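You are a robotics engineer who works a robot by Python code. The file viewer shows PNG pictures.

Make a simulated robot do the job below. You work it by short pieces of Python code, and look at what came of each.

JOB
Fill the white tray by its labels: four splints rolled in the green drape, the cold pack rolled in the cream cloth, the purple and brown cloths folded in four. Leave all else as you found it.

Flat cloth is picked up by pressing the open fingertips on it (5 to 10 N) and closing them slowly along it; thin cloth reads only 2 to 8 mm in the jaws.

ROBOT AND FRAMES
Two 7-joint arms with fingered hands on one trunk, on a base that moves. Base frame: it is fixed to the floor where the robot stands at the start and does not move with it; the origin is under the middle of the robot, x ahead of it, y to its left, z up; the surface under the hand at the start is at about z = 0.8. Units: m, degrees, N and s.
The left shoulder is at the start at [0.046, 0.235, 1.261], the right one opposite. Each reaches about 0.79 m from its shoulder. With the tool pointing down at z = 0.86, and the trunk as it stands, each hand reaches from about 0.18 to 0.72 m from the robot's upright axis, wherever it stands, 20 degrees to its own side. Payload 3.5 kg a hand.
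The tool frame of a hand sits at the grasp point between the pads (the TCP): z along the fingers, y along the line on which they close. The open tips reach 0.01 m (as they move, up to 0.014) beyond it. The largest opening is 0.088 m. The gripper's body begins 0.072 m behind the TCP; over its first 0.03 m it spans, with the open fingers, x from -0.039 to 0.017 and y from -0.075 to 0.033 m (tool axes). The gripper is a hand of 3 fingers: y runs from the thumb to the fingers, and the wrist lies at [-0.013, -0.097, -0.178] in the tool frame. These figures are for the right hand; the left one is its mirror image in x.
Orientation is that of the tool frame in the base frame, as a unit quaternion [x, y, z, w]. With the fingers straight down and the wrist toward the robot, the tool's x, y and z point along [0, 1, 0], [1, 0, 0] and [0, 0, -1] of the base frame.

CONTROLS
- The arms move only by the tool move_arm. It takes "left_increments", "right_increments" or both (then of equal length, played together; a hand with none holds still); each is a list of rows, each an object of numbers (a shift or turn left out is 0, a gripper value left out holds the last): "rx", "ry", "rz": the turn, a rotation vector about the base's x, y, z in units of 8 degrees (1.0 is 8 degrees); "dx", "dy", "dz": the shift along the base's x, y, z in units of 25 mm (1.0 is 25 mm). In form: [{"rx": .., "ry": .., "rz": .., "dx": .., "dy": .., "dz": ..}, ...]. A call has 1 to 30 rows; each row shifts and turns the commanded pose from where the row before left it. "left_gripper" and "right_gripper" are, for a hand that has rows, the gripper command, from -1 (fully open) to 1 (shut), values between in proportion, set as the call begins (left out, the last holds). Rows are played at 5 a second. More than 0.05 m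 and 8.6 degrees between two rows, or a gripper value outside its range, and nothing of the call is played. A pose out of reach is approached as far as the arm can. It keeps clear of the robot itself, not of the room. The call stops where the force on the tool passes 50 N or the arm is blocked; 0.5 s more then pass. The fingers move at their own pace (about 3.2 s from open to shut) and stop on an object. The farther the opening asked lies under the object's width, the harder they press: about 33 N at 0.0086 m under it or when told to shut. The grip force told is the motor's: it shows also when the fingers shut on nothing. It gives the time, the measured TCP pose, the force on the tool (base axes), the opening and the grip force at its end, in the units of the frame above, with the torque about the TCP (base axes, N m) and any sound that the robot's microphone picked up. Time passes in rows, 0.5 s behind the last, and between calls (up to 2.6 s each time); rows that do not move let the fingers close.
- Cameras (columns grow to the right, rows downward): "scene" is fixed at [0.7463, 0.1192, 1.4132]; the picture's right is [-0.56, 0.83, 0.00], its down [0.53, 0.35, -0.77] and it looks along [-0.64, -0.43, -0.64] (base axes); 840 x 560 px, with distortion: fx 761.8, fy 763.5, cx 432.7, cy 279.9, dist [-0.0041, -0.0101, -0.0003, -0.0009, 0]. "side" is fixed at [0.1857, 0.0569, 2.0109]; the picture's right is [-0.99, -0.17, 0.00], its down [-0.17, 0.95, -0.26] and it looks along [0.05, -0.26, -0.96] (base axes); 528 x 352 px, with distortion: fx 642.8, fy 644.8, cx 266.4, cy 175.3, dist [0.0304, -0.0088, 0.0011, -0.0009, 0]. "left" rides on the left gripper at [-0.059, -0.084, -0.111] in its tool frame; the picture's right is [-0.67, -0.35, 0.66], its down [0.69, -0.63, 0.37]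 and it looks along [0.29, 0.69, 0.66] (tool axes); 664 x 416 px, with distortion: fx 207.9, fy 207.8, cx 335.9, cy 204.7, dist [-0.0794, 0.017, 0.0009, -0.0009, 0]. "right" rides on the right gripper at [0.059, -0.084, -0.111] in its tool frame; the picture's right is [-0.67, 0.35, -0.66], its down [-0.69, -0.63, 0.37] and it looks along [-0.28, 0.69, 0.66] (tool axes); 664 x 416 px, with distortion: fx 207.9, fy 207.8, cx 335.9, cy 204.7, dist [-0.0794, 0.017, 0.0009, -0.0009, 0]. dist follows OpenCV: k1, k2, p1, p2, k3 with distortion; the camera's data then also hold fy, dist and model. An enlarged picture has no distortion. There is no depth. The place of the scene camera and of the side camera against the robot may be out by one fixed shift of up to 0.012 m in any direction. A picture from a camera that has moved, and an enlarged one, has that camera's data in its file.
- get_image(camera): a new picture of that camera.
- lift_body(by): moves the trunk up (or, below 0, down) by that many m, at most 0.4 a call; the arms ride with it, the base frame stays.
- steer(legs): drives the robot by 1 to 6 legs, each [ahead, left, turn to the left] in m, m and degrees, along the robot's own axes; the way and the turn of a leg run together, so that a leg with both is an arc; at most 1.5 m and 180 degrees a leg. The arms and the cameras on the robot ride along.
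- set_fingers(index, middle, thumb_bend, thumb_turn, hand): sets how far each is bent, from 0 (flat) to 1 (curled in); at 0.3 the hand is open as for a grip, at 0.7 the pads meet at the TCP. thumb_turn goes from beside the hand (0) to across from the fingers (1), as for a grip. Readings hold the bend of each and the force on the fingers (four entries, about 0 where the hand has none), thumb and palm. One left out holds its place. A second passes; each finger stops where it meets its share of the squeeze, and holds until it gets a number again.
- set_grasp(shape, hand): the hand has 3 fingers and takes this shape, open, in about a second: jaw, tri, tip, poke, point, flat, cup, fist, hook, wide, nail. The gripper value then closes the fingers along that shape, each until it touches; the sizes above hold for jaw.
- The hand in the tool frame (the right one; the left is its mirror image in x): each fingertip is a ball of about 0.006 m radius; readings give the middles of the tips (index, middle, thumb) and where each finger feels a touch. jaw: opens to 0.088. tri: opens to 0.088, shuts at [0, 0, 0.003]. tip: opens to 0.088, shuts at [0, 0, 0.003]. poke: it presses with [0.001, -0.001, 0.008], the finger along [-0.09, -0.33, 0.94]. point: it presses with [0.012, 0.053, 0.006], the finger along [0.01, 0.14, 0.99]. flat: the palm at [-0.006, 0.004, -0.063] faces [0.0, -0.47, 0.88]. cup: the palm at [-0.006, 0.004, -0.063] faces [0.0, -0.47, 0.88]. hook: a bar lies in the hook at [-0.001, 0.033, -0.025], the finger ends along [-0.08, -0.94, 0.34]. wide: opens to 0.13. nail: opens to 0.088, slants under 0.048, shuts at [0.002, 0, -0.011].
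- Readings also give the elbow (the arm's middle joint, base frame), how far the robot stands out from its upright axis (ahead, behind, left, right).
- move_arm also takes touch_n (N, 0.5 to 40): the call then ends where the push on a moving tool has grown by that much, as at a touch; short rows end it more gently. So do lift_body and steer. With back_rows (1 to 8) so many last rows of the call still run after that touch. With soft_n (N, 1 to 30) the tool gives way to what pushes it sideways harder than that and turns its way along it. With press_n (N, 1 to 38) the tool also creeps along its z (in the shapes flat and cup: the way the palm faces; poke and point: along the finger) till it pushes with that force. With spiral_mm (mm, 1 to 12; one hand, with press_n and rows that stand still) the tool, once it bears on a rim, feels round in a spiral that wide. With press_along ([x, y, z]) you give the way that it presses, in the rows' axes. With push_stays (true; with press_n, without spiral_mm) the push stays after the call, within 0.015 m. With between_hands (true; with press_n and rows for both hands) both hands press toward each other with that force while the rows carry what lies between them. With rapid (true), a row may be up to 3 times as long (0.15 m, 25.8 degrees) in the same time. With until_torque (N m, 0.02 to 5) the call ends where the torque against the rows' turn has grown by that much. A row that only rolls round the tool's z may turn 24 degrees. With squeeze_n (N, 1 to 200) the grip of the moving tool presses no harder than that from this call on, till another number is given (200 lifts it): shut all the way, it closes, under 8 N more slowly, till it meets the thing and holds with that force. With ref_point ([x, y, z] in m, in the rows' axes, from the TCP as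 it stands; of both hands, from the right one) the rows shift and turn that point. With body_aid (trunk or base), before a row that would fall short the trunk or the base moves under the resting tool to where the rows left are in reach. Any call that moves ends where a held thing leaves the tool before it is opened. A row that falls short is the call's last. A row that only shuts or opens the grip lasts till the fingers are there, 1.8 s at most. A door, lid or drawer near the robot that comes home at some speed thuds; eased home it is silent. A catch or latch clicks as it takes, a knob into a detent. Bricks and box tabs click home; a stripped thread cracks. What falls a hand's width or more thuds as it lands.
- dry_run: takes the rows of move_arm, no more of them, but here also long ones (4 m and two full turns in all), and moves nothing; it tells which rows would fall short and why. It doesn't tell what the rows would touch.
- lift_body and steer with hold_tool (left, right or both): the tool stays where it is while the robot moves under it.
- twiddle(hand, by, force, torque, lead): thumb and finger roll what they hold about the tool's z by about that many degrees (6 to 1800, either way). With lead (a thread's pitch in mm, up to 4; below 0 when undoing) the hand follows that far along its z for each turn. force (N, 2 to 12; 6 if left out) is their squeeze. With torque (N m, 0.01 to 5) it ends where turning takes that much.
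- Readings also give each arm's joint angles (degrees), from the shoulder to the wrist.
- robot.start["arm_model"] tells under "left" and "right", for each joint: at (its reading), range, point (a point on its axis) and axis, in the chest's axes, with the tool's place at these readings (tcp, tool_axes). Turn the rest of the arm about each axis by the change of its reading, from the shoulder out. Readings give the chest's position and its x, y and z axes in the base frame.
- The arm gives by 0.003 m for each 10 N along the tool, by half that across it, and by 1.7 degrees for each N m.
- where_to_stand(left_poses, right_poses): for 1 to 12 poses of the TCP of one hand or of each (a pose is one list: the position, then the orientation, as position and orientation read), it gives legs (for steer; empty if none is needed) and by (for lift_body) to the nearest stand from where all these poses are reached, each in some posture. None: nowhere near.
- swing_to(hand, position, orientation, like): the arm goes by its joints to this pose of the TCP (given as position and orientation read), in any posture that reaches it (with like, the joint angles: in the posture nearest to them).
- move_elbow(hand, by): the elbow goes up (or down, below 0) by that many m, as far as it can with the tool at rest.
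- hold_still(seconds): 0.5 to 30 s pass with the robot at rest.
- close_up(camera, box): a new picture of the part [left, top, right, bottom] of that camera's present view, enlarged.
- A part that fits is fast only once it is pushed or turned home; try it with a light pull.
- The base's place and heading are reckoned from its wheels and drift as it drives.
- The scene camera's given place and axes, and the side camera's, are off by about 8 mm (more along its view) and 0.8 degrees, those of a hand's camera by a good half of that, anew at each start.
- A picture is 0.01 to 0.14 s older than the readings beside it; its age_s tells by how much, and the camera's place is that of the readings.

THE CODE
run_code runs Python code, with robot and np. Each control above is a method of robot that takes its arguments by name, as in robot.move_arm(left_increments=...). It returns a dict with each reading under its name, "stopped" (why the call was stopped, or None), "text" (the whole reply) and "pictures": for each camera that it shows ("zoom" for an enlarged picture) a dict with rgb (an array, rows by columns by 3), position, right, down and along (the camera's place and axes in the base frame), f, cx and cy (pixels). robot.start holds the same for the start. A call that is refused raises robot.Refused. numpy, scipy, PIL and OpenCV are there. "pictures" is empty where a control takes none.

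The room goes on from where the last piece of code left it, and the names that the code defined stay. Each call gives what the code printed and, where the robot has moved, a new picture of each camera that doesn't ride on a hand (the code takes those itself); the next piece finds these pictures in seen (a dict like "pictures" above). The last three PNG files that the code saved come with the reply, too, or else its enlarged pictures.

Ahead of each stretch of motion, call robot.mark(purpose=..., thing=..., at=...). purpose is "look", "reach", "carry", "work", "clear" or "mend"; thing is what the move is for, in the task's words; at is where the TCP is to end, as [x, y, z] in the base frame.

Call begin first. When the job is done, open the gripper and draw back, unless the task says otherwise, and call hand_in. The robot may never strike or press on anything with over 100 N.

Request:
begin()

```text
The code runs in /workdir/runs/start0.
time_s: 0.0
left_position: [0.4636, -0.0622, 1.1324]
left_orientation: [0.707, 0.707, 0.001, -0.001]
left_contact_force: [0.0, 0.0, 0.0]
left_moment: [0.0, 0.0, 0.0]
left_opening: 0.0877
left_grasp_force: 0.1
left_shape: jaw
left_bend: [0.3, 0.3, 0.3, 0.97]
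left_finger forces: [0.0, 0.1, 0.0, 0.1, 0.1, 0.1]
left_fingertips: [[-0.0052, 0.0491, 0.0027], [0.0092, 0.0506, 0.0034], [0.0002, -0.0497, 0.0013]]
left_joint angles: [87.6, 21.4, -59.4, 98.0, 95.6, -128.0, 129.6]
left_elbow: [0.348, 0.232, 1.247]
right_position: [0.3456, -0.3897, 0.9806]
right_orientation: [0.706, 0.708, -0.001, 0.0]
right_contact_force: [0.0, 0.0, 0.0]
right_moment: [0.0, 0.0, 0.0]
right_opening: 0.0875
right_grasp_force: 0.0
right_shape: jaw
right_bend: [0.3, 0.3, 0.3, 0.97]
right_finger forces: [0.1, 0.0, 0.1, 0.1, 0.1, 0.1]
right_fingertips: [[0.0053, 0.0486, 0.0023], [-0.0089, 0.0503, 0.0034], [-0.0006, -0.0509, 0.001]]
right_joint angles: [-24.2, 102.7, -0.1, 131.8, 54.8, -44.0, 76.8]
right_elbow: [0.037, -0.537, 1.301]
trunk travel left (down, up): [-0.319, 0.135]
robot x, y, heading: [0.0043, 0.0025, -0.1]
stands out: [0.53, 0.23, 0.31, 0.61]
chest position: [-0.0125, -0.0021, 1.2443]
chest axes: [[0.9987, 0.0001, -0.0519], [0.0, 1.0, 0.0017], [0.0519, -0.0017, 0.9987]]
at 0 s; pictures: scene, side
```

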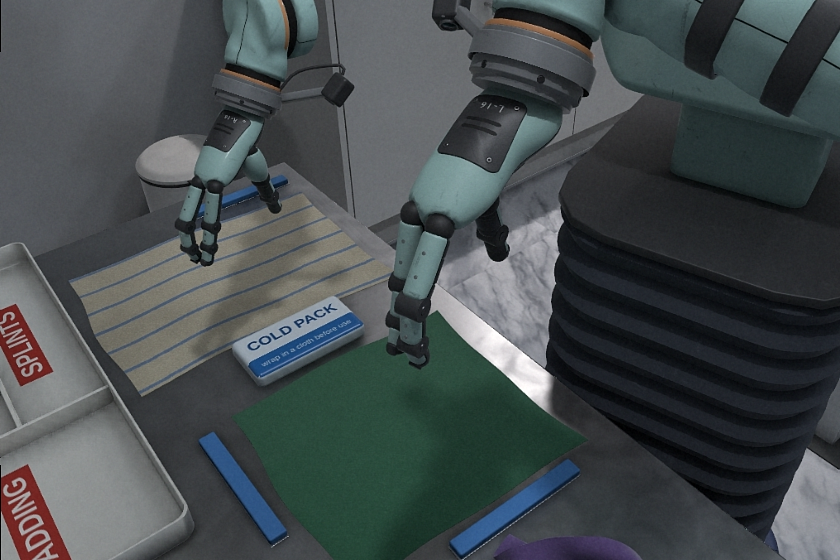

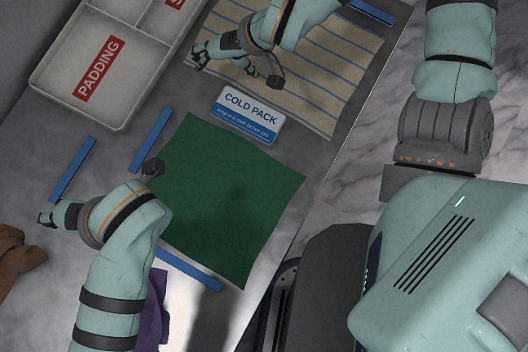

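```python
import numpy as np, json
from PIL import Image
print(robot.start.keys())
def save(p,name,s=1):
    im=Image.fromarray(p['rgb'])
    if s!=1: im=im.resize((int(im.width*s),int(im.height*s)),Image.LANCZOS)
    im.save(name)
P={}
for c in ['scene','side','left','right']:
    r=robot.get_image(camera=c)
    P[c]=r['pictures'][c]
    print(c,{k:v for k,v in P[c].items() if k!='rgb'})
save(P['side'],'side.png',2.5);save(P['left'],'left.png',2);save(P['right'],'right.png',2)
print(robot.start['arm_model'])
print([m for m in dir(robot) if not m.startswith('_')])
```

```text
dict_keys(['stopped', 'text', 'time_s', 'left_position', 'left_orientation', 'left_contact_force', 'left_moment', 'left_opening', 'left_grasp_force', 'left_shape', 'left_bend', 'left_finger forces', 'left_fingertips', 'left_joint angles', 'left_elbow', 'right_position', 'right_orientation', 'right_contact_force', 'right_moment', 'right_opening', 'right_grasp_force', 'right_shape', 'right_bend', 'right_finger forces', 'right_fingertips', 'right_joint angles', 'right_elbow', 'trunk travel left (down, up)', 'robot x, y, heading', 'stands out', 'chest position', 'chest axes', 'pictures', 'arm_model'])
scene {'position': array([0.7463, 0.1192, 1.4132]), 'right': array([-0.5552,  0.8317,  0.    ]), 'down': array([ 0.529 ,  0.3531, -0.7717]), 'along': array([-0.6418, -0.4284, -0.636 ]), 'f': 761.8, 'cx': 432.7, 'cy': 279.9, 'fy': 763.5, 'dist': array([-0.0041, -0.0101, -0.0003, -0.0009,  0.    ]), 'model': 'radial', 'age_s': 0.033}
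side {'position': array([0.1857, 0.0569, 2.0109]), 'right': array([-0.9851, -0.1717,  0.    ]), 'down': array([-0.1657,  0.9506, -0.2627]), 'along': array([ 0.0451, -0.2588, -0.9649]), 'f': 642.8, 'cx': 266.4, 'cy': 175.3, 'fy': 644.8, 'dist': array([ 0.0304, -0.0088,  0.0011, -0.0009,  0.    ]), 'model': 'radial', 'age_s': 0.046}
left {'position': array([ 0.3793, -0.1207,  1.2436]), 'right': array([-0.3474, -0.6688, -0.6573]), 'down': array([-0.6306,  0.6854, -0.3639]), 'along': array([ 0.694 ,  0.288 , -0.6599]), 'f': 207.9, 'cx': 335.9, 'cy': 204.7, 'fy': 207.8, 'dist': array([-0.0794,  0.017 ,  0.0009, -0.0009,  0.    ]), 'model': 'radial', 'age_s': 0.022}
right {'position': array([ 0.2612, -0.3306,  1.0915]), 'right': array([ 0.3518, -0.6687,  0.6551]), 'down': array([-0.6275, -0.6877, -0.365 ]), 'along': array([ 0.6946, -0.2827, -0.6615]), 'f': 207.9, 'cx': 335.9, 'cy': 204.7, 'fy': 207.8, 'dist': array([-0.0794,  0.017 ,  0.0009, -0.0009,  0.    ]), 'model': 'radial', 'age_s': 0.035}
{'left': {'at': [87.62, 21.43, -59.4, 98.03, 95.63, -128.04, 129.6], 'range': [[-66.0, 170.0], [-23.0, 147.0], [-147.0, 147.0], [2.0, 144.0], [-164.0, 164.0], [-164.0, 164.0], [-172.0, 172.0]], 'point': [[0.0376, 0.1752, 0.0008], [0.0575, 0.2369, 0.019], [0.1475, 0.2444, 0.0175], [0.36, 0.2339, 0.0209], [0.3837, 0.1435, 0.0425], [0.3728, -0.0453, 0.0875], [0.4082, -0.0454, 0.0454]], 'axis': [[0.0005, -0.9558, -0.2939], [0.0397, -0.2936, 0.9551], [-0.9964, -0.0828, 0.0159], [0.0037, -0.2321, -0.9727], [0.0557, 0.9712, -0.2316], [-0.8328, 0.5515, -0.0474], [-0.6433, 0.0013, 0.7656]], 'slides': [False, False, False, False, False, False, False], 'tcp': [0.479, -0.0583, -0.0849], 'tool_axes': [[-0.0004, 1.0, -0.0021], [0.9986, 0.0005, 0.053], [0.053, -0.0021, -0.9986]]}, 'right': {'at': [-24.18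, 102.72, -0.14, 131.77, 54.78, -43.97, 76.81], 'range': [[-66.0, 170.0], [-23.0, 147.0], [-147.0, 147.0], [2.0, 144.0], [-164.0, 164.0], [-164.0, 164.0], [-172.0, 172.0]], 'point': [[0.0376, -0.1709, 0.0014], [0.0294, -0.2377, 0.0032], [0.0265, -0.3256, 0.0238], [0.046, -0.5343, 0.0606], [0.127, -0.5066, 0.0174], [0.2634, -0.3984, -0.069], [0.2988, -0.3985, -0.1111]], 'axis': [[-0.0006, -0.9548, 0.2972], [-0.913, 0.1218, 0.3893], [-0.0324, -0.9731, 0.2283], [0.4089, 0.1955, 0.8914], [0.7018, 0.557, -0.4441], [0.9679, -0.1947, 0.159], [0.6422, -0.0023, -0.7665]], 'slides': [False, False, False, False, False, False, False], 'tcp': [0.3693, -0.3863, -0.2416], 'tool_axes': [[-0.0021, 1.0, -0.0047], [0.9987, 0.0024, 0.0516], [0.0516, -0.0046, -0.9987]]}}
['Refused', 'start']
at 0 s; pictures: side.png, left.png, right.png
```

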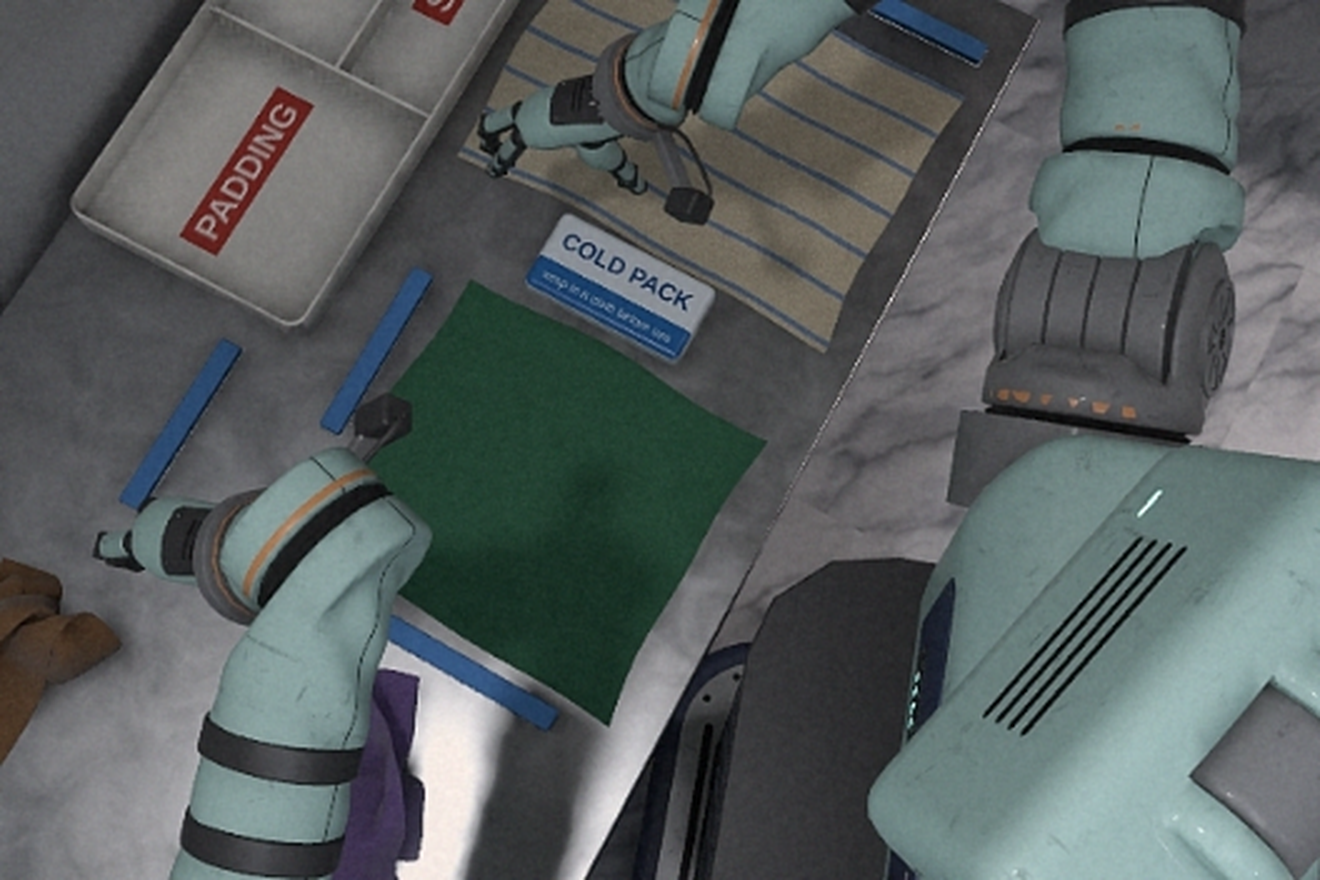

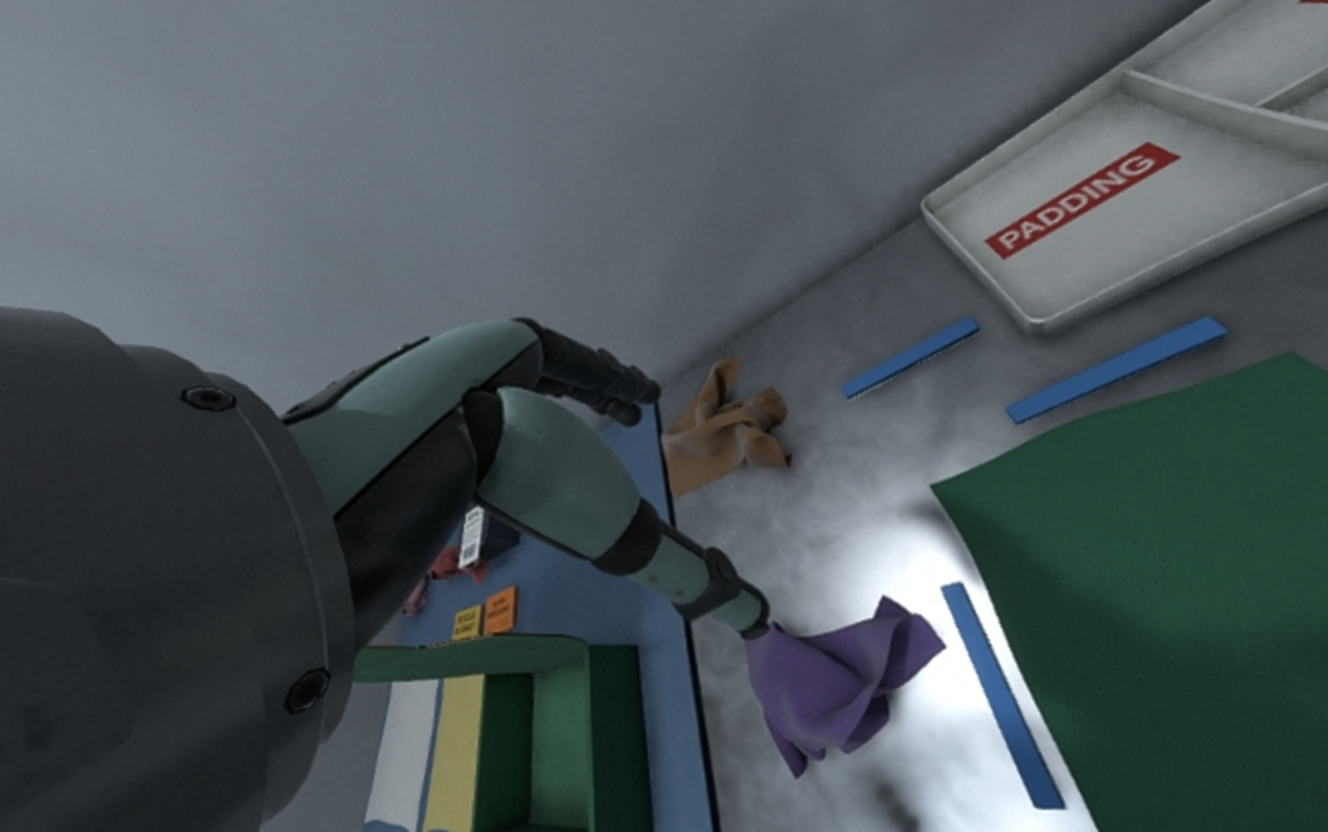

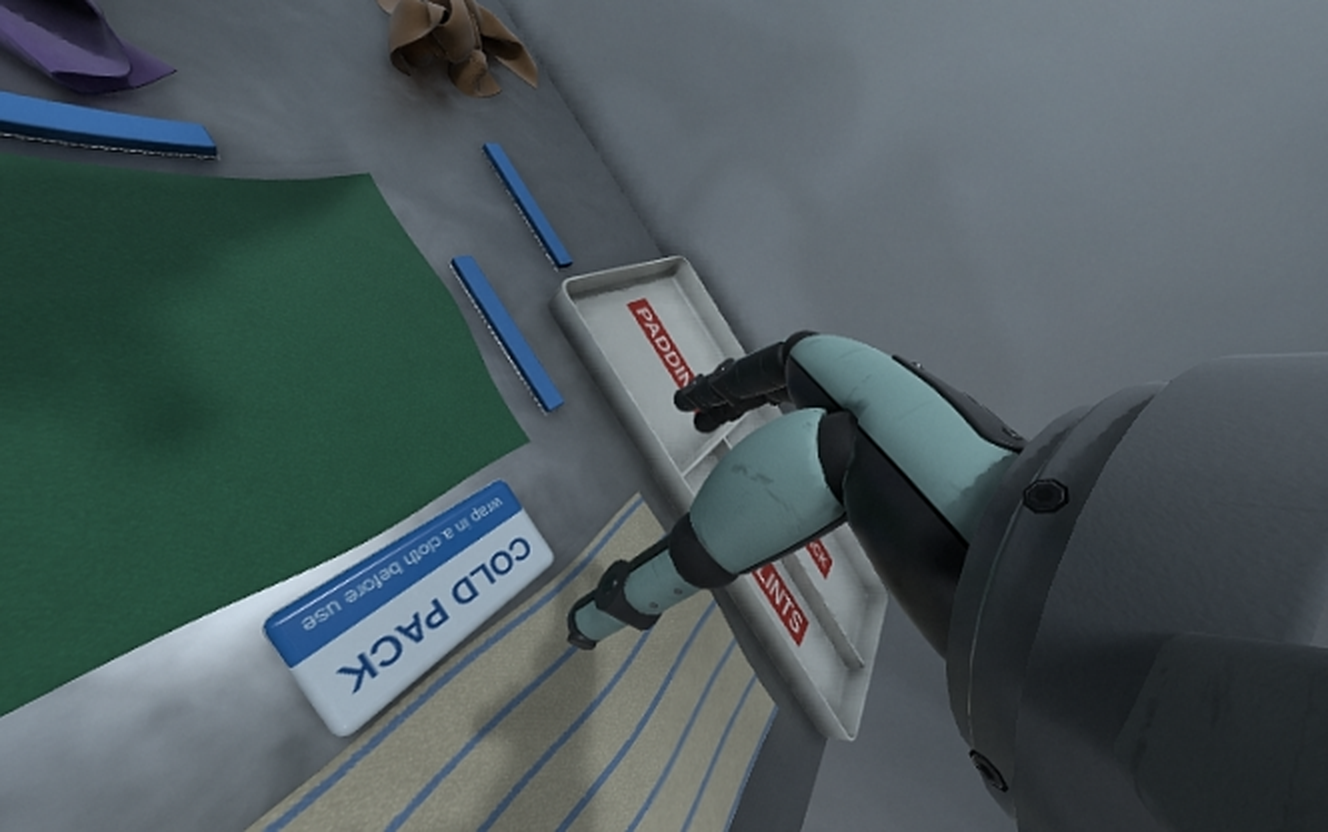

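```python
import cv2
from scipy.spatial.transform import Rotation as R
def proj(p,X):
    X=np.asarray(X,float); d=X-p['position']
    x=d@p['right']; y=d@p['down']; z=d@p['along']
    z=np.where(z>1e-3,z,np.nan)
    x=x/z;y=y/z
    k=p.get('dist',None)
    if k is not None:
        r2=x*x+y*y
        r2=np.where(r2<4.2,r2,np.nan)
        f=1+k[0]*r2+k[1]*r2**2+k[4]*r2**3
        x,y=x*f+2*k[2]*x*y+k[3]*(r2+2*x*x), y*f+k[2]*(r2+2*y*y)+2*k[3]*x*y
    return np.stack([p['f']*x+p['cx'],p.get('fy',p['f'])*y+p['cy']],-1)
def ray(p,u,v):
    xd=(u-p['cx'])/p['f']; yd=(v-p['cy'])/p.get('fy',p['f'])
    x,y=xd,yd
    k=p.get('dist',None)
    if k is not None:
        for i in range(60):
            r2=x*x+y*y; f=1+k[0]*r2+k[1]*r2**2+k[4]*r2**3
            x=(xd-(2*k[2]*x*y+k[3]*(r2+2*x*x)))/f; y=(yd-(k[2]*(r2+2*y*y)+2*k[3]*x*y))/f
    d=x*p['right']+y*p['down']+p['along']
    return d/np.linalg.norm(d)
def unp(p,u,v,z=0.8):
    d=ray(p,u,v); t=(z-p['position'][2])/d[2]
    return p['position']+t*d
def tri(obs):
    A=np.zeros((3,3));b=np.zeros(3)
    for p,u,v in obs:
        d=ray(p,u,v);M=np.eye(3)-np.outer(d,d);A+=M;b+=M@p['position']
    X=np.linalg.solve(A,b)
    res=[np.linalg.norm(np.cross(X-p['position'],ray(p,u,v))) for p,u,v in obs]
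    return X,np.round(res,4)
def ortho(p,z=0.8,xr=(0.0,0.9),yr=(-0.8,0.5),s=1000,grid=0.05):
    # up = +x, left = +y
    xs=np.arange(xr[1],xr[0],-1/s); ys=np.arange(yr[1],yr[0],-1/s)
    Y,X=np.meshgrid(ys,xs)
    uv=proj(p,np.stack([X,Y,np.full_like(X,z)],-1))
    uv=np.nan_to_num(uv,nan=-10).astype(np.float32)
    im=cv2.remap(p['rgb'],uv[...,0],uv[...,1],cv2.INTER_CUBIC)
    im=np.ascontiguousarray(im)
    if grid:
        ov=im.copy()
        for x in np.arange(np.ceil(xr[0]/grid)*grid,xr[1],grid):
            r=int(round((xr[1]-x)*s)); cv2.line(ov,(0,r),(im.shape[1],r),(255,255,0),1)
            cv2.putText(im,'%.2f'%x,(2,r-2),0,0.4,(255,255,0),1);cv2.putText(ov,'%.2f'%x,(2,r-2),0,0.4,(255,255,0),1)
        for y in np.arange(np.ceil(yr[0]/grid)*grid,yr[1],grid):
            c=int(round((yr[1]-y)*s)); cv2.line(ov,(c,0),(c,im.shape[0]),(255,255,0),1)
            cv2.putText(im,'%.2f'%y,(c+2,12),0,0.35,(255,255,0),1);cv2.putText(ov,'%.2f'%y,(c+2,12),0,0.35,(255,255,0),1)
        im=cv2.addWeighted(ov,0.25,im,0.75,0)
    return im
P0=dict(P)
Image.fromarray(ortho(P['side'])).save('o_side.png')
Image.fromarray(ortho(P['left'])).save('o_left.png')
Image.fromarray(ortho(P['right'])).save('o_right.png')
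# triangulate green corners
print(tri([(P['scene'],234,414),(P['side'],472/2.5,280/2.5),(P['left'],1291/2,352/2),(P['right'],529/2,440/2)]))
print(tri([(P['scene'],437,311),(P['side'],767/2.5,441/2.5)]))
print(tri([(P['scene'],587,438),(P['side'],609/2.5,726/2.5)]))
print(tri([(P['left'],931/2,486/2),(P['right'],371/2,174/2)]))
print(tri([(P['left'],1291/2,352/2),(P['right'],529/2,440/2)]))
```

```text
(array([ 0.42646984, -0.36201052,  0.7969072 ]), array([0.0137, 0.0122, 0.0112, 0.0037]))
(array([ 0.16116137, -0.27474759,  0.78576285]), array([0.0086, 0.0086]))
(array([ 0.24486336, -0.03481739,  0.79307488]), array([0.0087, 0.0087]))
(array([ 0.51613931, -0.12568902,  0.79180079]), array([0.0003, 0.0003]))
(array([ 0.43692628, -0.36599808,  0.78959334]), array([0.0025, 0.0025]))
at 0 s; pictures: o_side.png, o_left.png, o_right.png
```

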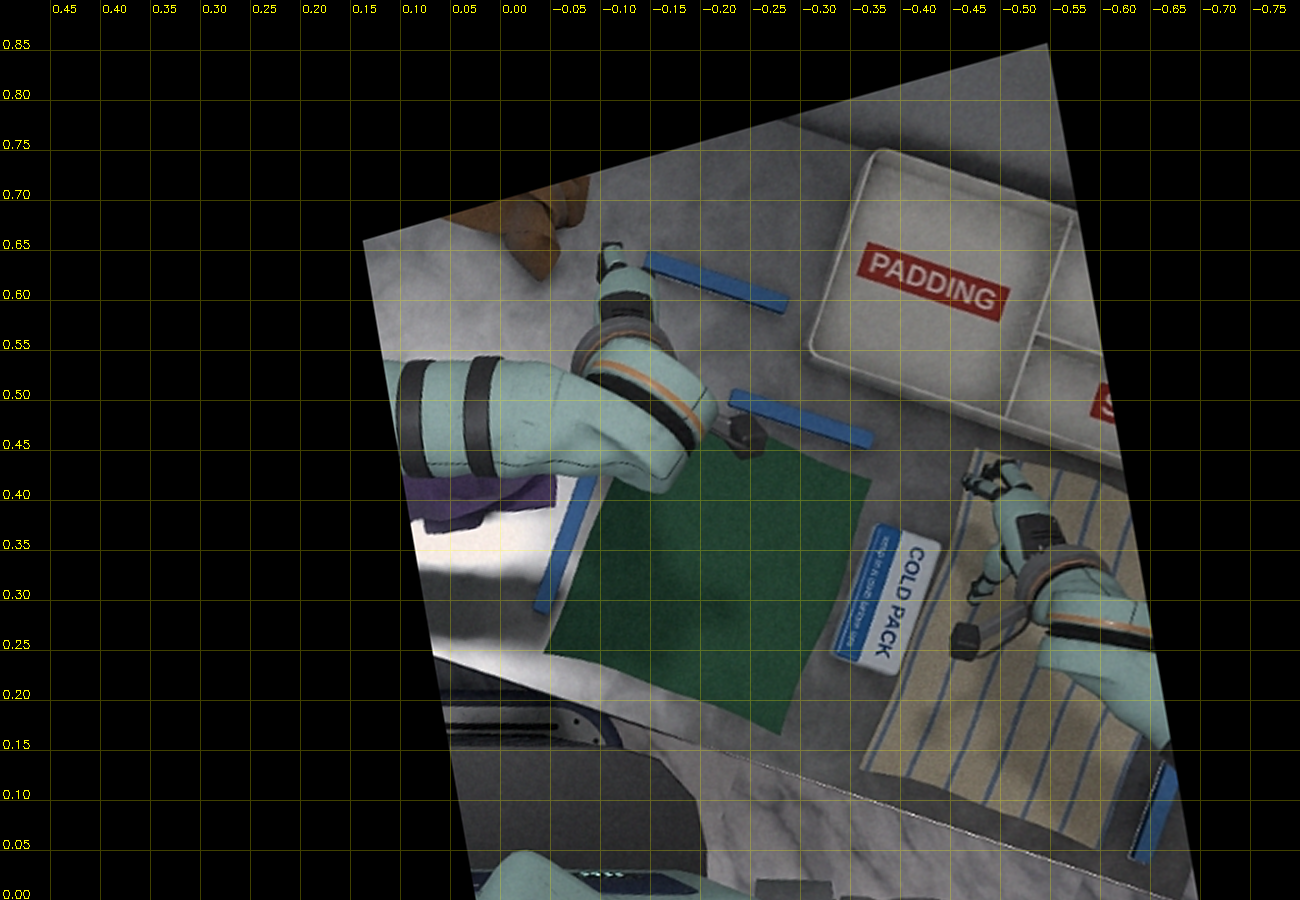

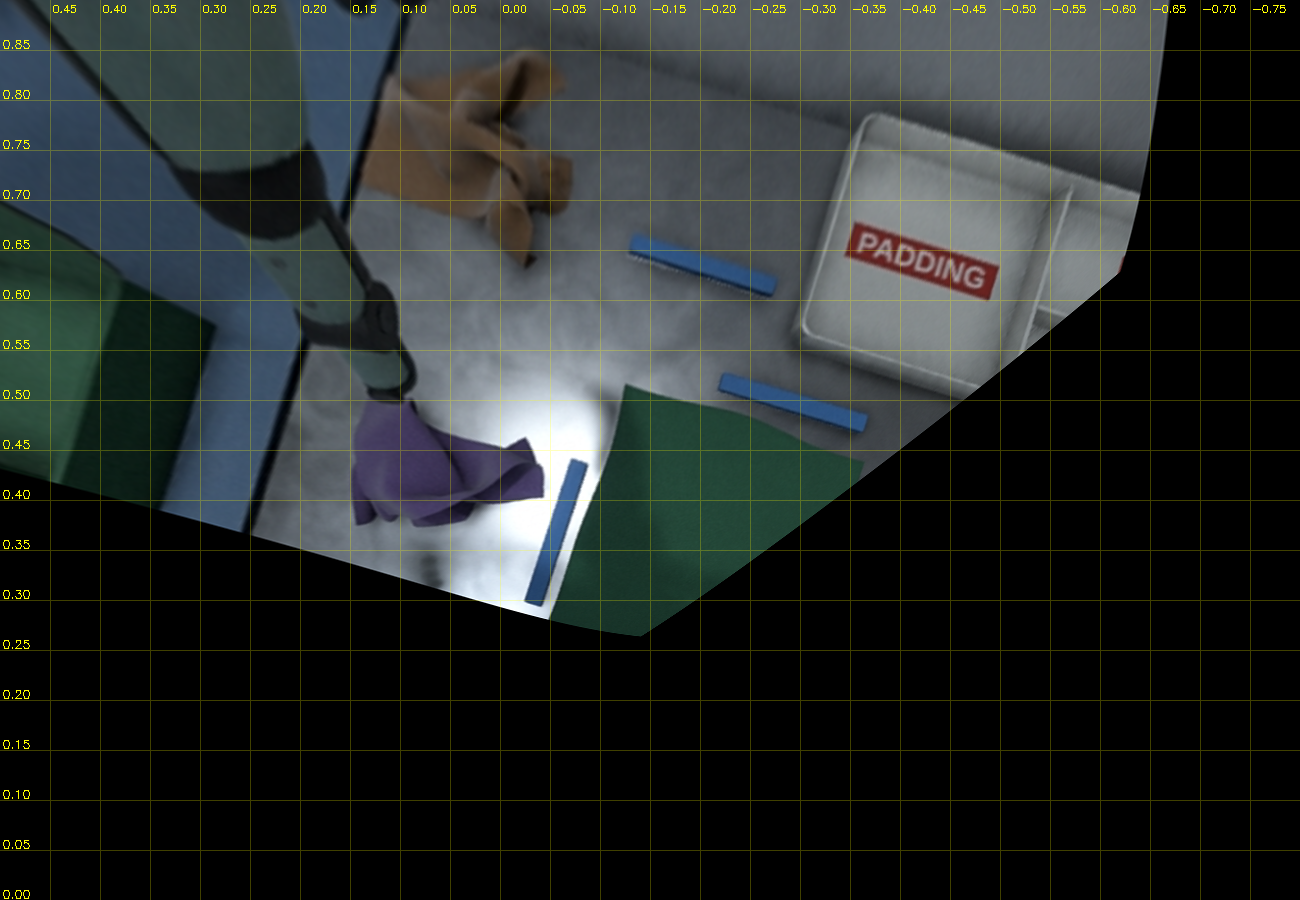

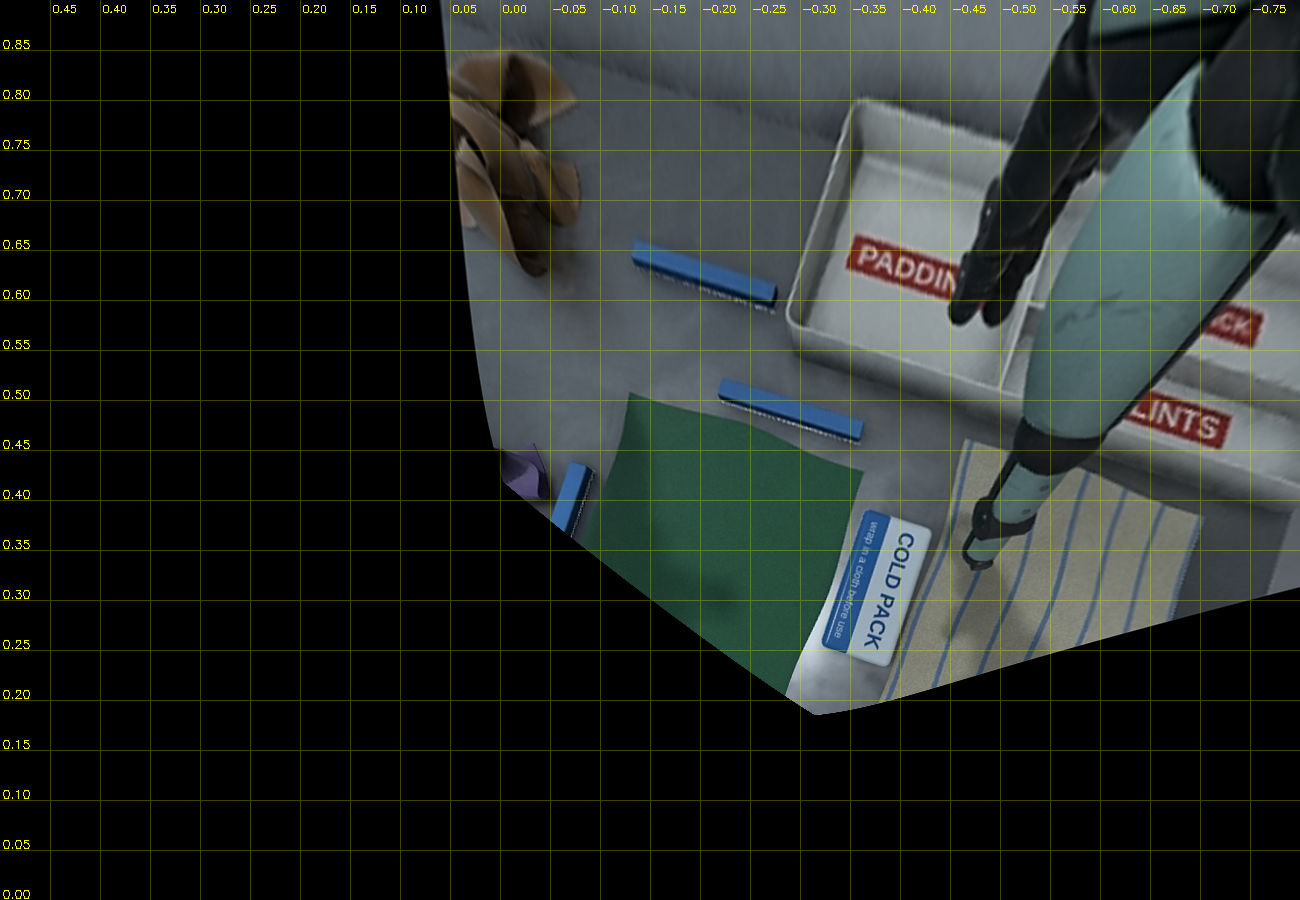

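```python
Image.fromarray(ortho(P['scene'],xr=(-0.1,0.8),yr=(-0.95,0.3))).save('o_scene.png')
r=robot.close_up(camera='left',box=[310,165,410,260]); Zb=r['pictures']['zoom']; save(Zb,'z1.png')
r=robot.close_up(camera='left',box=[360,290,490,400]); Zp=r['pictures']['zoom']; save(Zp,'z2.png')
print({k:v for k,v in Zb.items() if k!='rgb'},Zb['rgb'].shape)
```

```text
{'position': array([ 0.3793, -0.1207,  1.2436]), 'right': array([-0.3474, -0.6688, -0.6573]), 'down': array([-0.6306,  0.6854, -0.3639]), 'along': array([ 0.694 ,  0.288 , -0.6599]), 'f': 893.6, 'cx': 226.0, 'cy': 173.3, 'age_s': 0.022} (415, 664, 3)
at 0 s; pictures: o_scene.png, z1.png, z2.png
```

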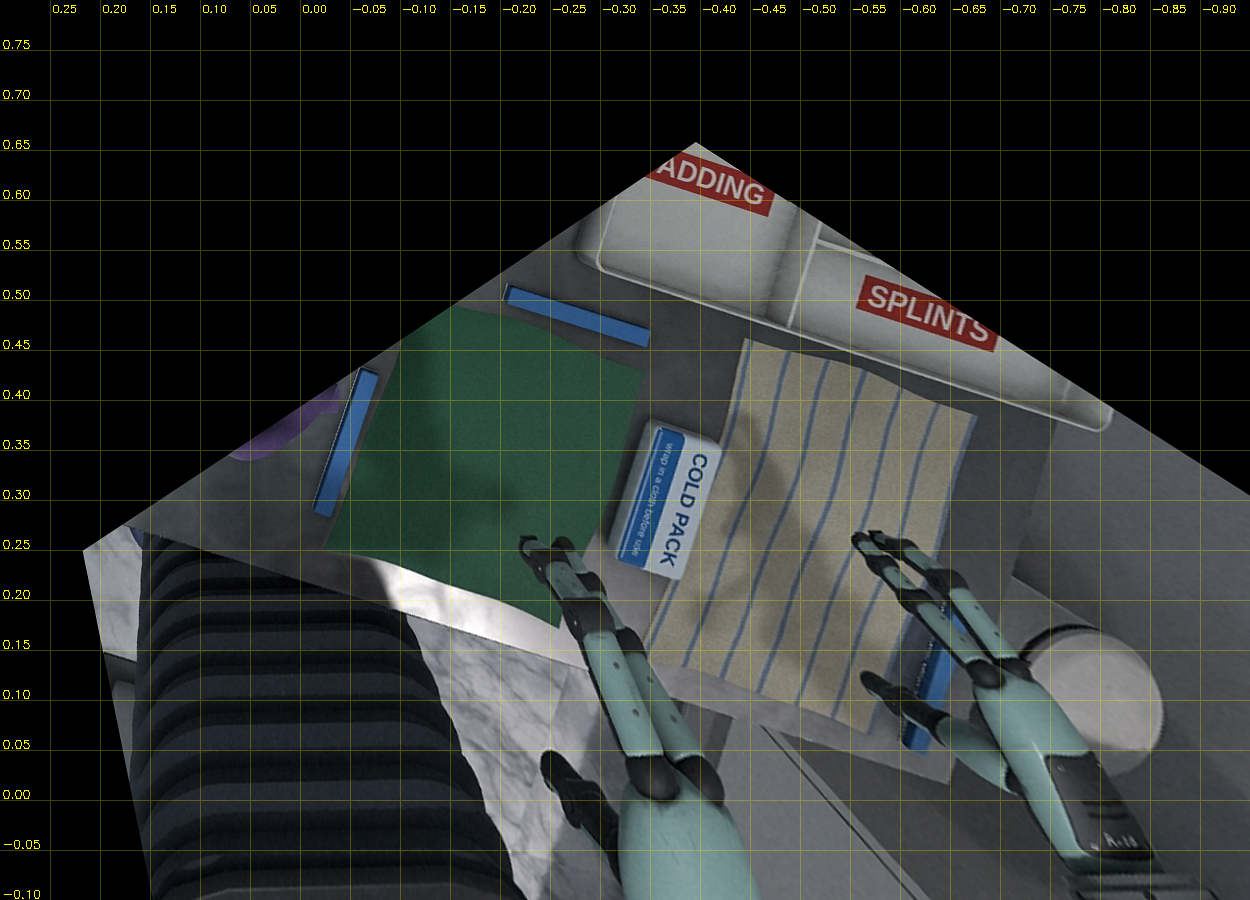

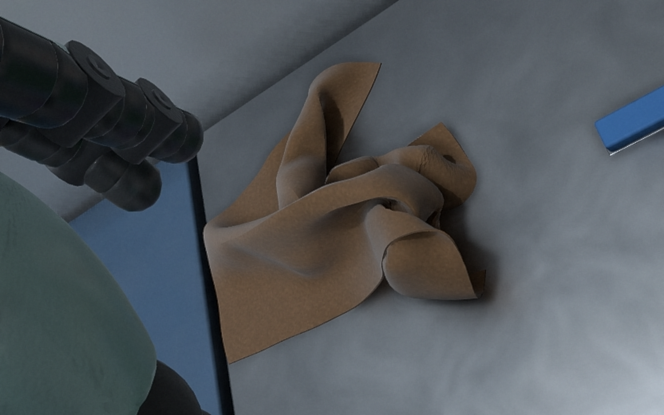

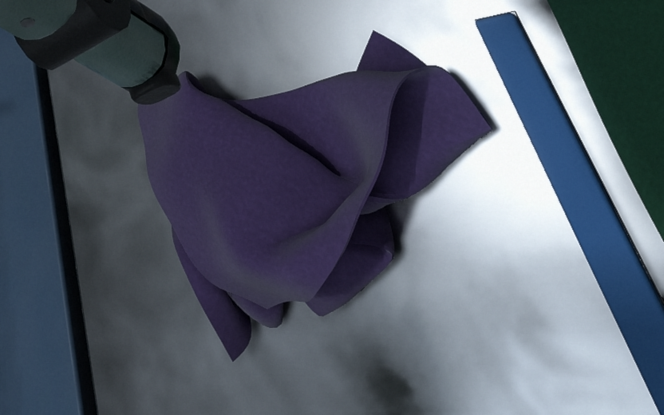

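```python
def zoom(cam,box):
    return robot.close_up(camera=cam,box=[int(b) for b in box])['pictures']['zoom']
Z1=zoom('scene',[150,410,375,560]); Z2=zoom('scene',[400,420,610,560]); Z3=zoom('scene',[170,150,320,250]); Z4=zoom('scene',[200,280,380,400])
print(Z1['rgb'].shape)
Image.fromarray(np.vstack([Z1['rgb'],Z2['rgb']])).save('a.png')
Image.fromarray(np.vstack([Z3['rgb'],Z4['rgb']])).save('b.png')
Z5=zoom('right',[180,60,340,220]);Z6=zoom('left',[400,140,640,290])
Image.fromarray(np.vstack([Z5['rgb'],Z6['rgb']])).resize((996,1245),Image.LANCZOS).save('c.png')
```

```text
(564, 840, 3)
at 0 s; pictures: a.png, b.png, c.png
```

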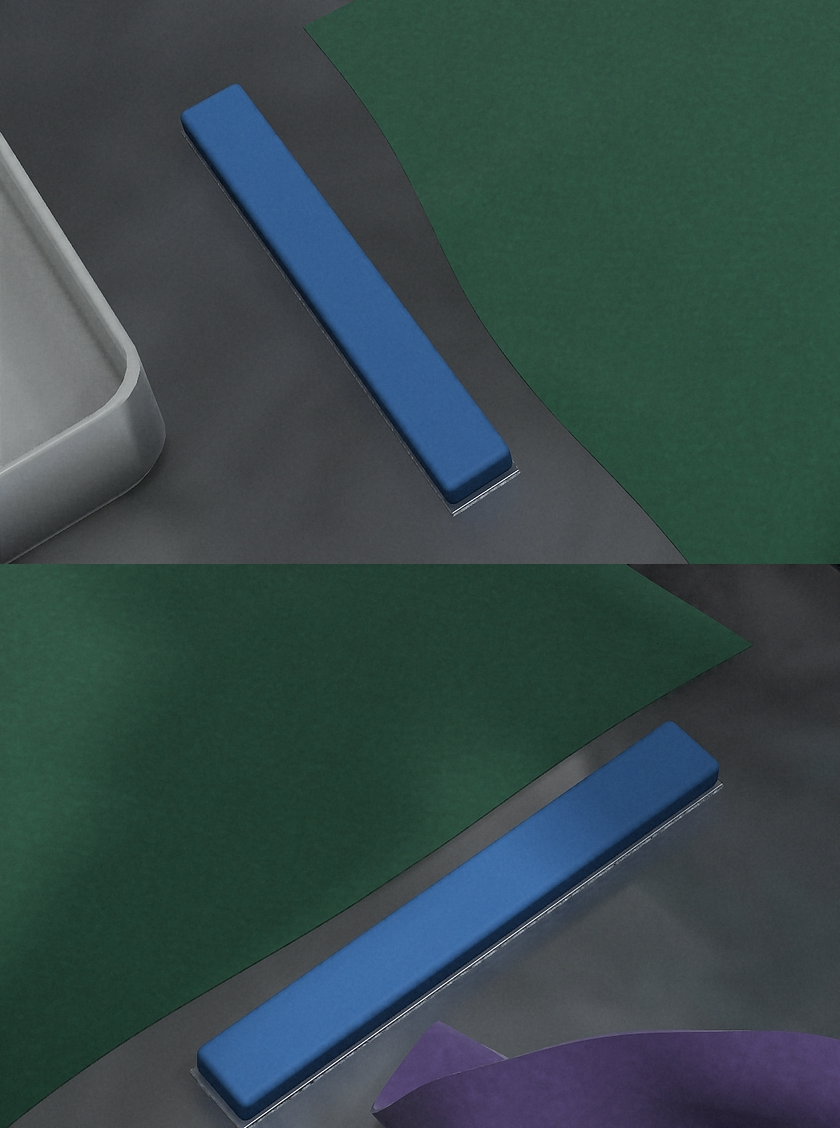

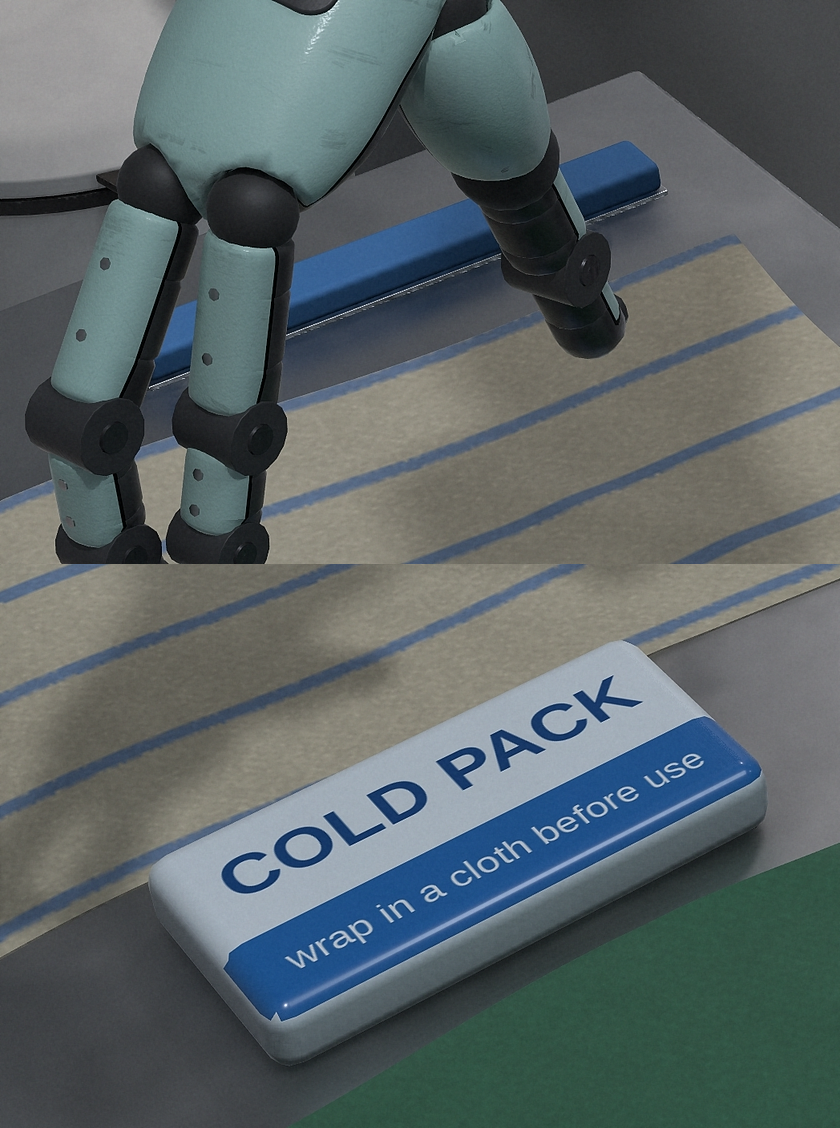

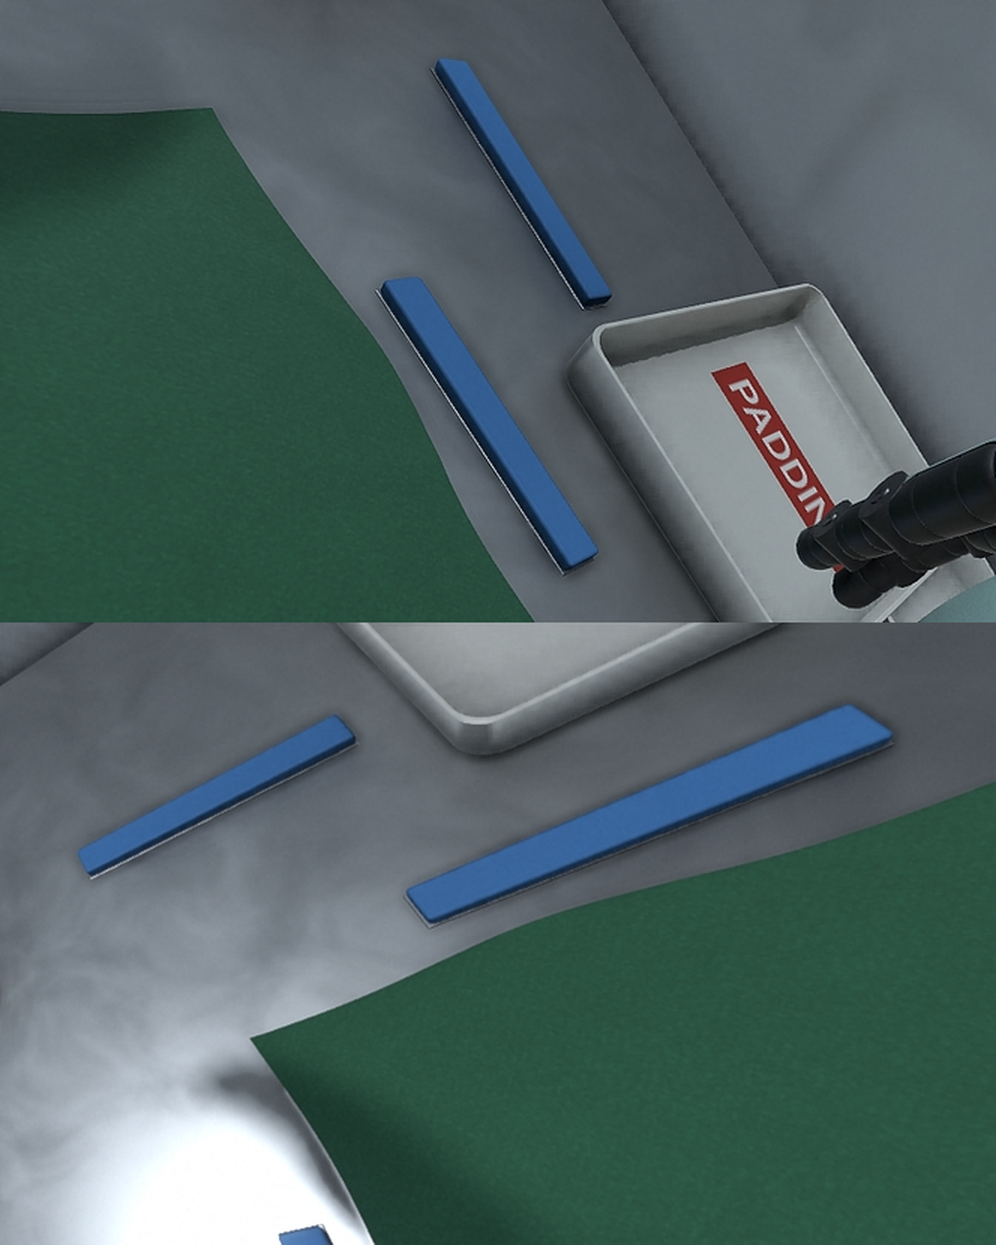

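```python
def hgt(p,top,bot,z0=0.793):
    B=unp(p,*bot,z0); d=ray(p,*top); o=p['position']
    t=np.dot(B[:2]-o[:2],d[:2])/np.dot(d[:2],d[:2]); return B,(o+t*d)[2]-z0
z0=0.793
print('splintB h',hgt(Z1,(452,492),(453,516)), hgt(Z1,(509,455),(520,473)))
for q in [(181,117),(238,82),(512,455),(452,495)]: print(unp(Z1,*q,z0+.009).round(4))
print('C')
for q in [(197,1051-564),(671,720-564),(719,765-564),(246,1108-564)]: print(unp(Z2,*q,z0+.009).round(4))
print('pack',hgt(Z4,(281,1020-564),(285,1068-564)))
for q in [(146,862-564),(625,634-564),(768,772-564),(280,1027-564)]: print(unp(Z4,*q,z0+.02).round(4))
AM=robot.start['arm_model']
def fk_chest(h,q):
    m=AM[h]; Rm=np.eye(3); t=np.zeros(3); pts=[];axs=[]
    for i in range(7):
        a=np.array(m['axis'][i]);a=a/np.linalg.norm(a);p=np.array(m['point'][i])
        pts.append(Rm@p+t);axs.append(Rm@a)
        Ri=R.from_rotvec(a*np.radians(q[i]-m['at'][i])).as_matrix()
        t=t+Rm@(p-Ri@p); Rm=Rm@Ri
    return Rm@np.array(m['tcp'])+t, Rm@np.array(m['tool_axes']).T, np.array(pts),np.array(axs)
def fk(h,q,ch):
    cp,cR=ch
    p,Rm,pts,axs=fk_chest(h,q)
    return cp+cR@p,cR@Rm,cp+pts@cR.T,axs@cR.T
def chest(r): return (np.array(r['chest position']),np.array(r['chest axes']).T)
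ch0=chest(robot.start)
for h in ['left','right']:
    p,Rm,pts,axs=fk(h,robot.start[h+'_joint angles'],ch0);print(p.round(4),Rm.round(3),pts.round(3),axs.round(3),sep='\n')
    print('tool frame wrist pts',((pts-p)@Rm).round(3)[4:],(axs@Rm).round(3)[4:])
print(robot.start['text'])
```

```text
splintB h (array([ 0.51503266, -0.20936149,  0.793     ]), np.float64(0.009800801947995597)) (array([ 0.49739791, -0.20376246,  0.793     ]), np.float64(0.008650802077049602))
[ 0.4713 -0.3474  0.802 ]
[ 0.4543 -0.3435  0.802 ]
[ 0.4984 -0.204   0.802 ]
[ 0.5144 -0.2086  0.802 ]
C
[ 0.4256 -0.0769  0.802 ]
[ 0.2848 -0.0289  0.802 ]
[ 0.2905 -0.0133  0.802 ]
[ 0.4314 -0.0605  0.802 ]
pack (array([ 0.37823834, -0.35192449,  0.793     ]), np.float64(0.015835155215583097))
[ 0.3597 -0.4112  0.813 ]
[ 0.23   -0.3691  0.813 ]
[ 0.2512 -0.3061  0.813 ]
[ 0.3815 -0.3465  0.813 ]
[ 0.4615 -0.0604  1.1344]
[[-0.001  1.     0.001]
 [ 1.     0.001 -0.001]
 [-0.001  0.001 -1.   ]]
[[ 0.025  0.173  1.243]
 [ 0.046  0.235  1.261]
 [ 0.136  0.242  1.254]
 [ 0.348  0.232  1.247]
 [ 0.373  0.141  1.267]
 [ 0.364 -0.048  1.312]
 [ 0.398 -0.048  1.268]]
[[-0.015 -0.955 -0.295]
 [ 0.09  -0.295  0.951]
 [-0.994 -0.083  0.068]
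 [-0.047 -0.23  -0.972]
 [ 0.043  0.972 -0.233]
 [-0.834  0.551 -0.003]
 [-0.602  0.     0.798]]
tool frame wrist pts [[ 0.202 -0.088 -0.133]
 [ 0.013 -0.097 -0.178]
 [ 0.013 -0.064 -0.134]] [[ 0.972  0.044  0.232]
 [ 0.552 -0.834  0.002]
 [-0.    -0.602 -0.799]]
[ 0.3437 -0.3878  0.9832]
[[-0.003  1.    -0.   ]
 [ 1.     0.003 -0.003]
 [-0.003 -0.    -1.   ]]
[[ 0.025 -0.173  1.243]
 [ 0.017 -0.24   1.246]
 [ 0.015 -0.328  1.266]
 [ 0.037 -0.537  1.301]
 [ 0.115 -0.509  1.254]
 [ 0.247 -0.4    1.161]
 [ 0.28  -0.4    1.117]]
[[ 0.015 -0.955  0.295]
 [-0.891  0.121  0.437]
 [-0.021 -0.974  0.228]
 [ 0.454  0.194  0.87 ]
 [ 0.678  0.558 -0.479]
 [ 0.975 -0.195  0.108]
 [ 0.602 -0.001 -0.799]]
tool frame wrist pts [[-0.121 -0.229 -0.271]
 [-0.013 -0.097 -0.178]
 [-0.013 -0.064 -0.134]] [[ 0.558  0.679  0.477]
 [-0.198  0.974 -0.108]
 [-0.     0.602  0.799]]
time_s: 0.0
left_position: [0.4636, -0.0622, 1.1324]
left_orientation: [0.707, 0.707, 0.001, -0.001]
left_contact_force: [0.0, 0.0, 0.0]
left_moment: [0.0, 0.0, 0.0]
left_opening: 0.0877
left_grasp_force: 0.1
left_shape: jaw
left_bend: [0.3, 0.3, 0.3, 0.97]
left_finger forces: [0.0, 0.1, 0.0, 0.1, 0.1, 0.1]
left_fingertips: [[-0.0052, 0.0491, 0.0027], [0.0092, 0.0506, 0.0034], [0.0002, -0.0497, 0.0013]]
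left_joint angles: [87.6, 21.4, -59.4, 98.0, 95.6, -128.0, 129.6]
left_elbow: [0.348, 0.232, 1.247]
right_position: [0.3456, -0.3897, 0.9806]
right_orientation: [0.706, 0.708, -0.001, 0.0]
right_contact_force: [0.0, 0.0, 0.0]
right_moment: [0.0, 0.0, 0.0]
right_opening: 0.0875
right_grasp_force: 0.0
right_shape: jaw
right_bend: [0.3, 0.3, 0.3, 0.97]
right_finger forces: [0.1, 0.0, 0.1, 0.1, 0.1, 0.1]
right_fingertips: [[0.0053, 0.0486, 0.0023], [-0.0089, 0.0503, 0.0034], [-0.0006, -0.0509, 0.001]]
right_joint angles: [-24.2, 102.7, -0.1, 131.8, 54.8, -44.0, 76.8]
right_elbow: [0.037, -0.537, 1.301]
trunk travel left (down, up): [-0.319, 0.135]
robot x, y, heading: [0.0043, 0.0025, -0.1]
stands out: [0.53, 0.23, 0.31, 0.61]
chest position: [-0.0125, -0.0021, 1.2443]
chest axes: [[0.9987, 0.0001, -0.0519], [0.0, 1.0, 0.0017], [0.0519, -0.0017, 0.9987]]
at 0 s; pictures: none, as the robot has not moved
```

```python
TH=np.radians(-17.5)
U=np.array([np.cos(TH),np.sin(TH),0]);V=np.array([-np.sin(TH),np.cos(TH),0]);Zv=np.array([0,0,1.])
def T(X): X=np.asarray(X); return np.stack([X@U,X@V,X[...,2]],-1)
def B(u,v,z): return u*U+v*V+z*Zv
S=P0['scene'];D=P0['side']
for q in [(380,235),(450,200),(560,150),(640,110)]: print('wall foot',T(unp(S,*q,0)).round(3))
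print('bin',T(unp(S,170,160,0.3)).round(3),T(unp(S,170,160,0.5)).round(3),T(unp(S,170,160,0.65)).round(3))
Za=zoom('side',[200,150,500,350]);save(Za,'a.png',2.2)
Zc=zoom('scene',[480,60,840,560]);save(Zc,'b.png',1.5)
Zd=zoom('scene',[0,0,450,300]);save(Zd,'c.png',1.3)
print({k:v for k,v in Za.items() if k!='rgb'},Za['rgb'].shape)
print({k:v for k,v in Zc.items() if k!='rgb'},Zc['rgb'].shape)
```

```text
wall foot [-0.407 -1.275  0.   ]
wall foot [-0.705 -1.289  0.   ]
wall foot [-1.232 -1.29   0.   ]
wall foot [-1.713 -1.31   0.   ]
bin [ 0.077 -1.598  0.3  ] [ 0.184 -1.25   0.5  ] [ 0.265 -0.989  0.65 ]
{'position': array([0.1857, 0.0569, 2.0109]), 'right': array([-0.9851, -0.1717,  0.    ]), 'down': array([-0.1657,  0.9506, -0.2627]), 'along': array([ 0.0451, -0.2588, -0.9649]), 'f': 1134.0, 'cx': 116.9, 'cy': 46.1, 'age_s': 0.046} (354, 528, 3)
{'position': array([0.7463, 0.1192, 1.4132]), 'right': array([-0.5552,  0.8317,  0.    ]), 'down': array([ 0.529 ,  0.3531, -0.7717]), 'along': array([-0.6418, -0.4284, -0.636 ]), 'f': 857.8, 'cx': 351.9, 'cy': 247.8, 'age_s': 0.033} (564, 840, 3)
at 0 s; pictures: a.png, b.png, c.png
```

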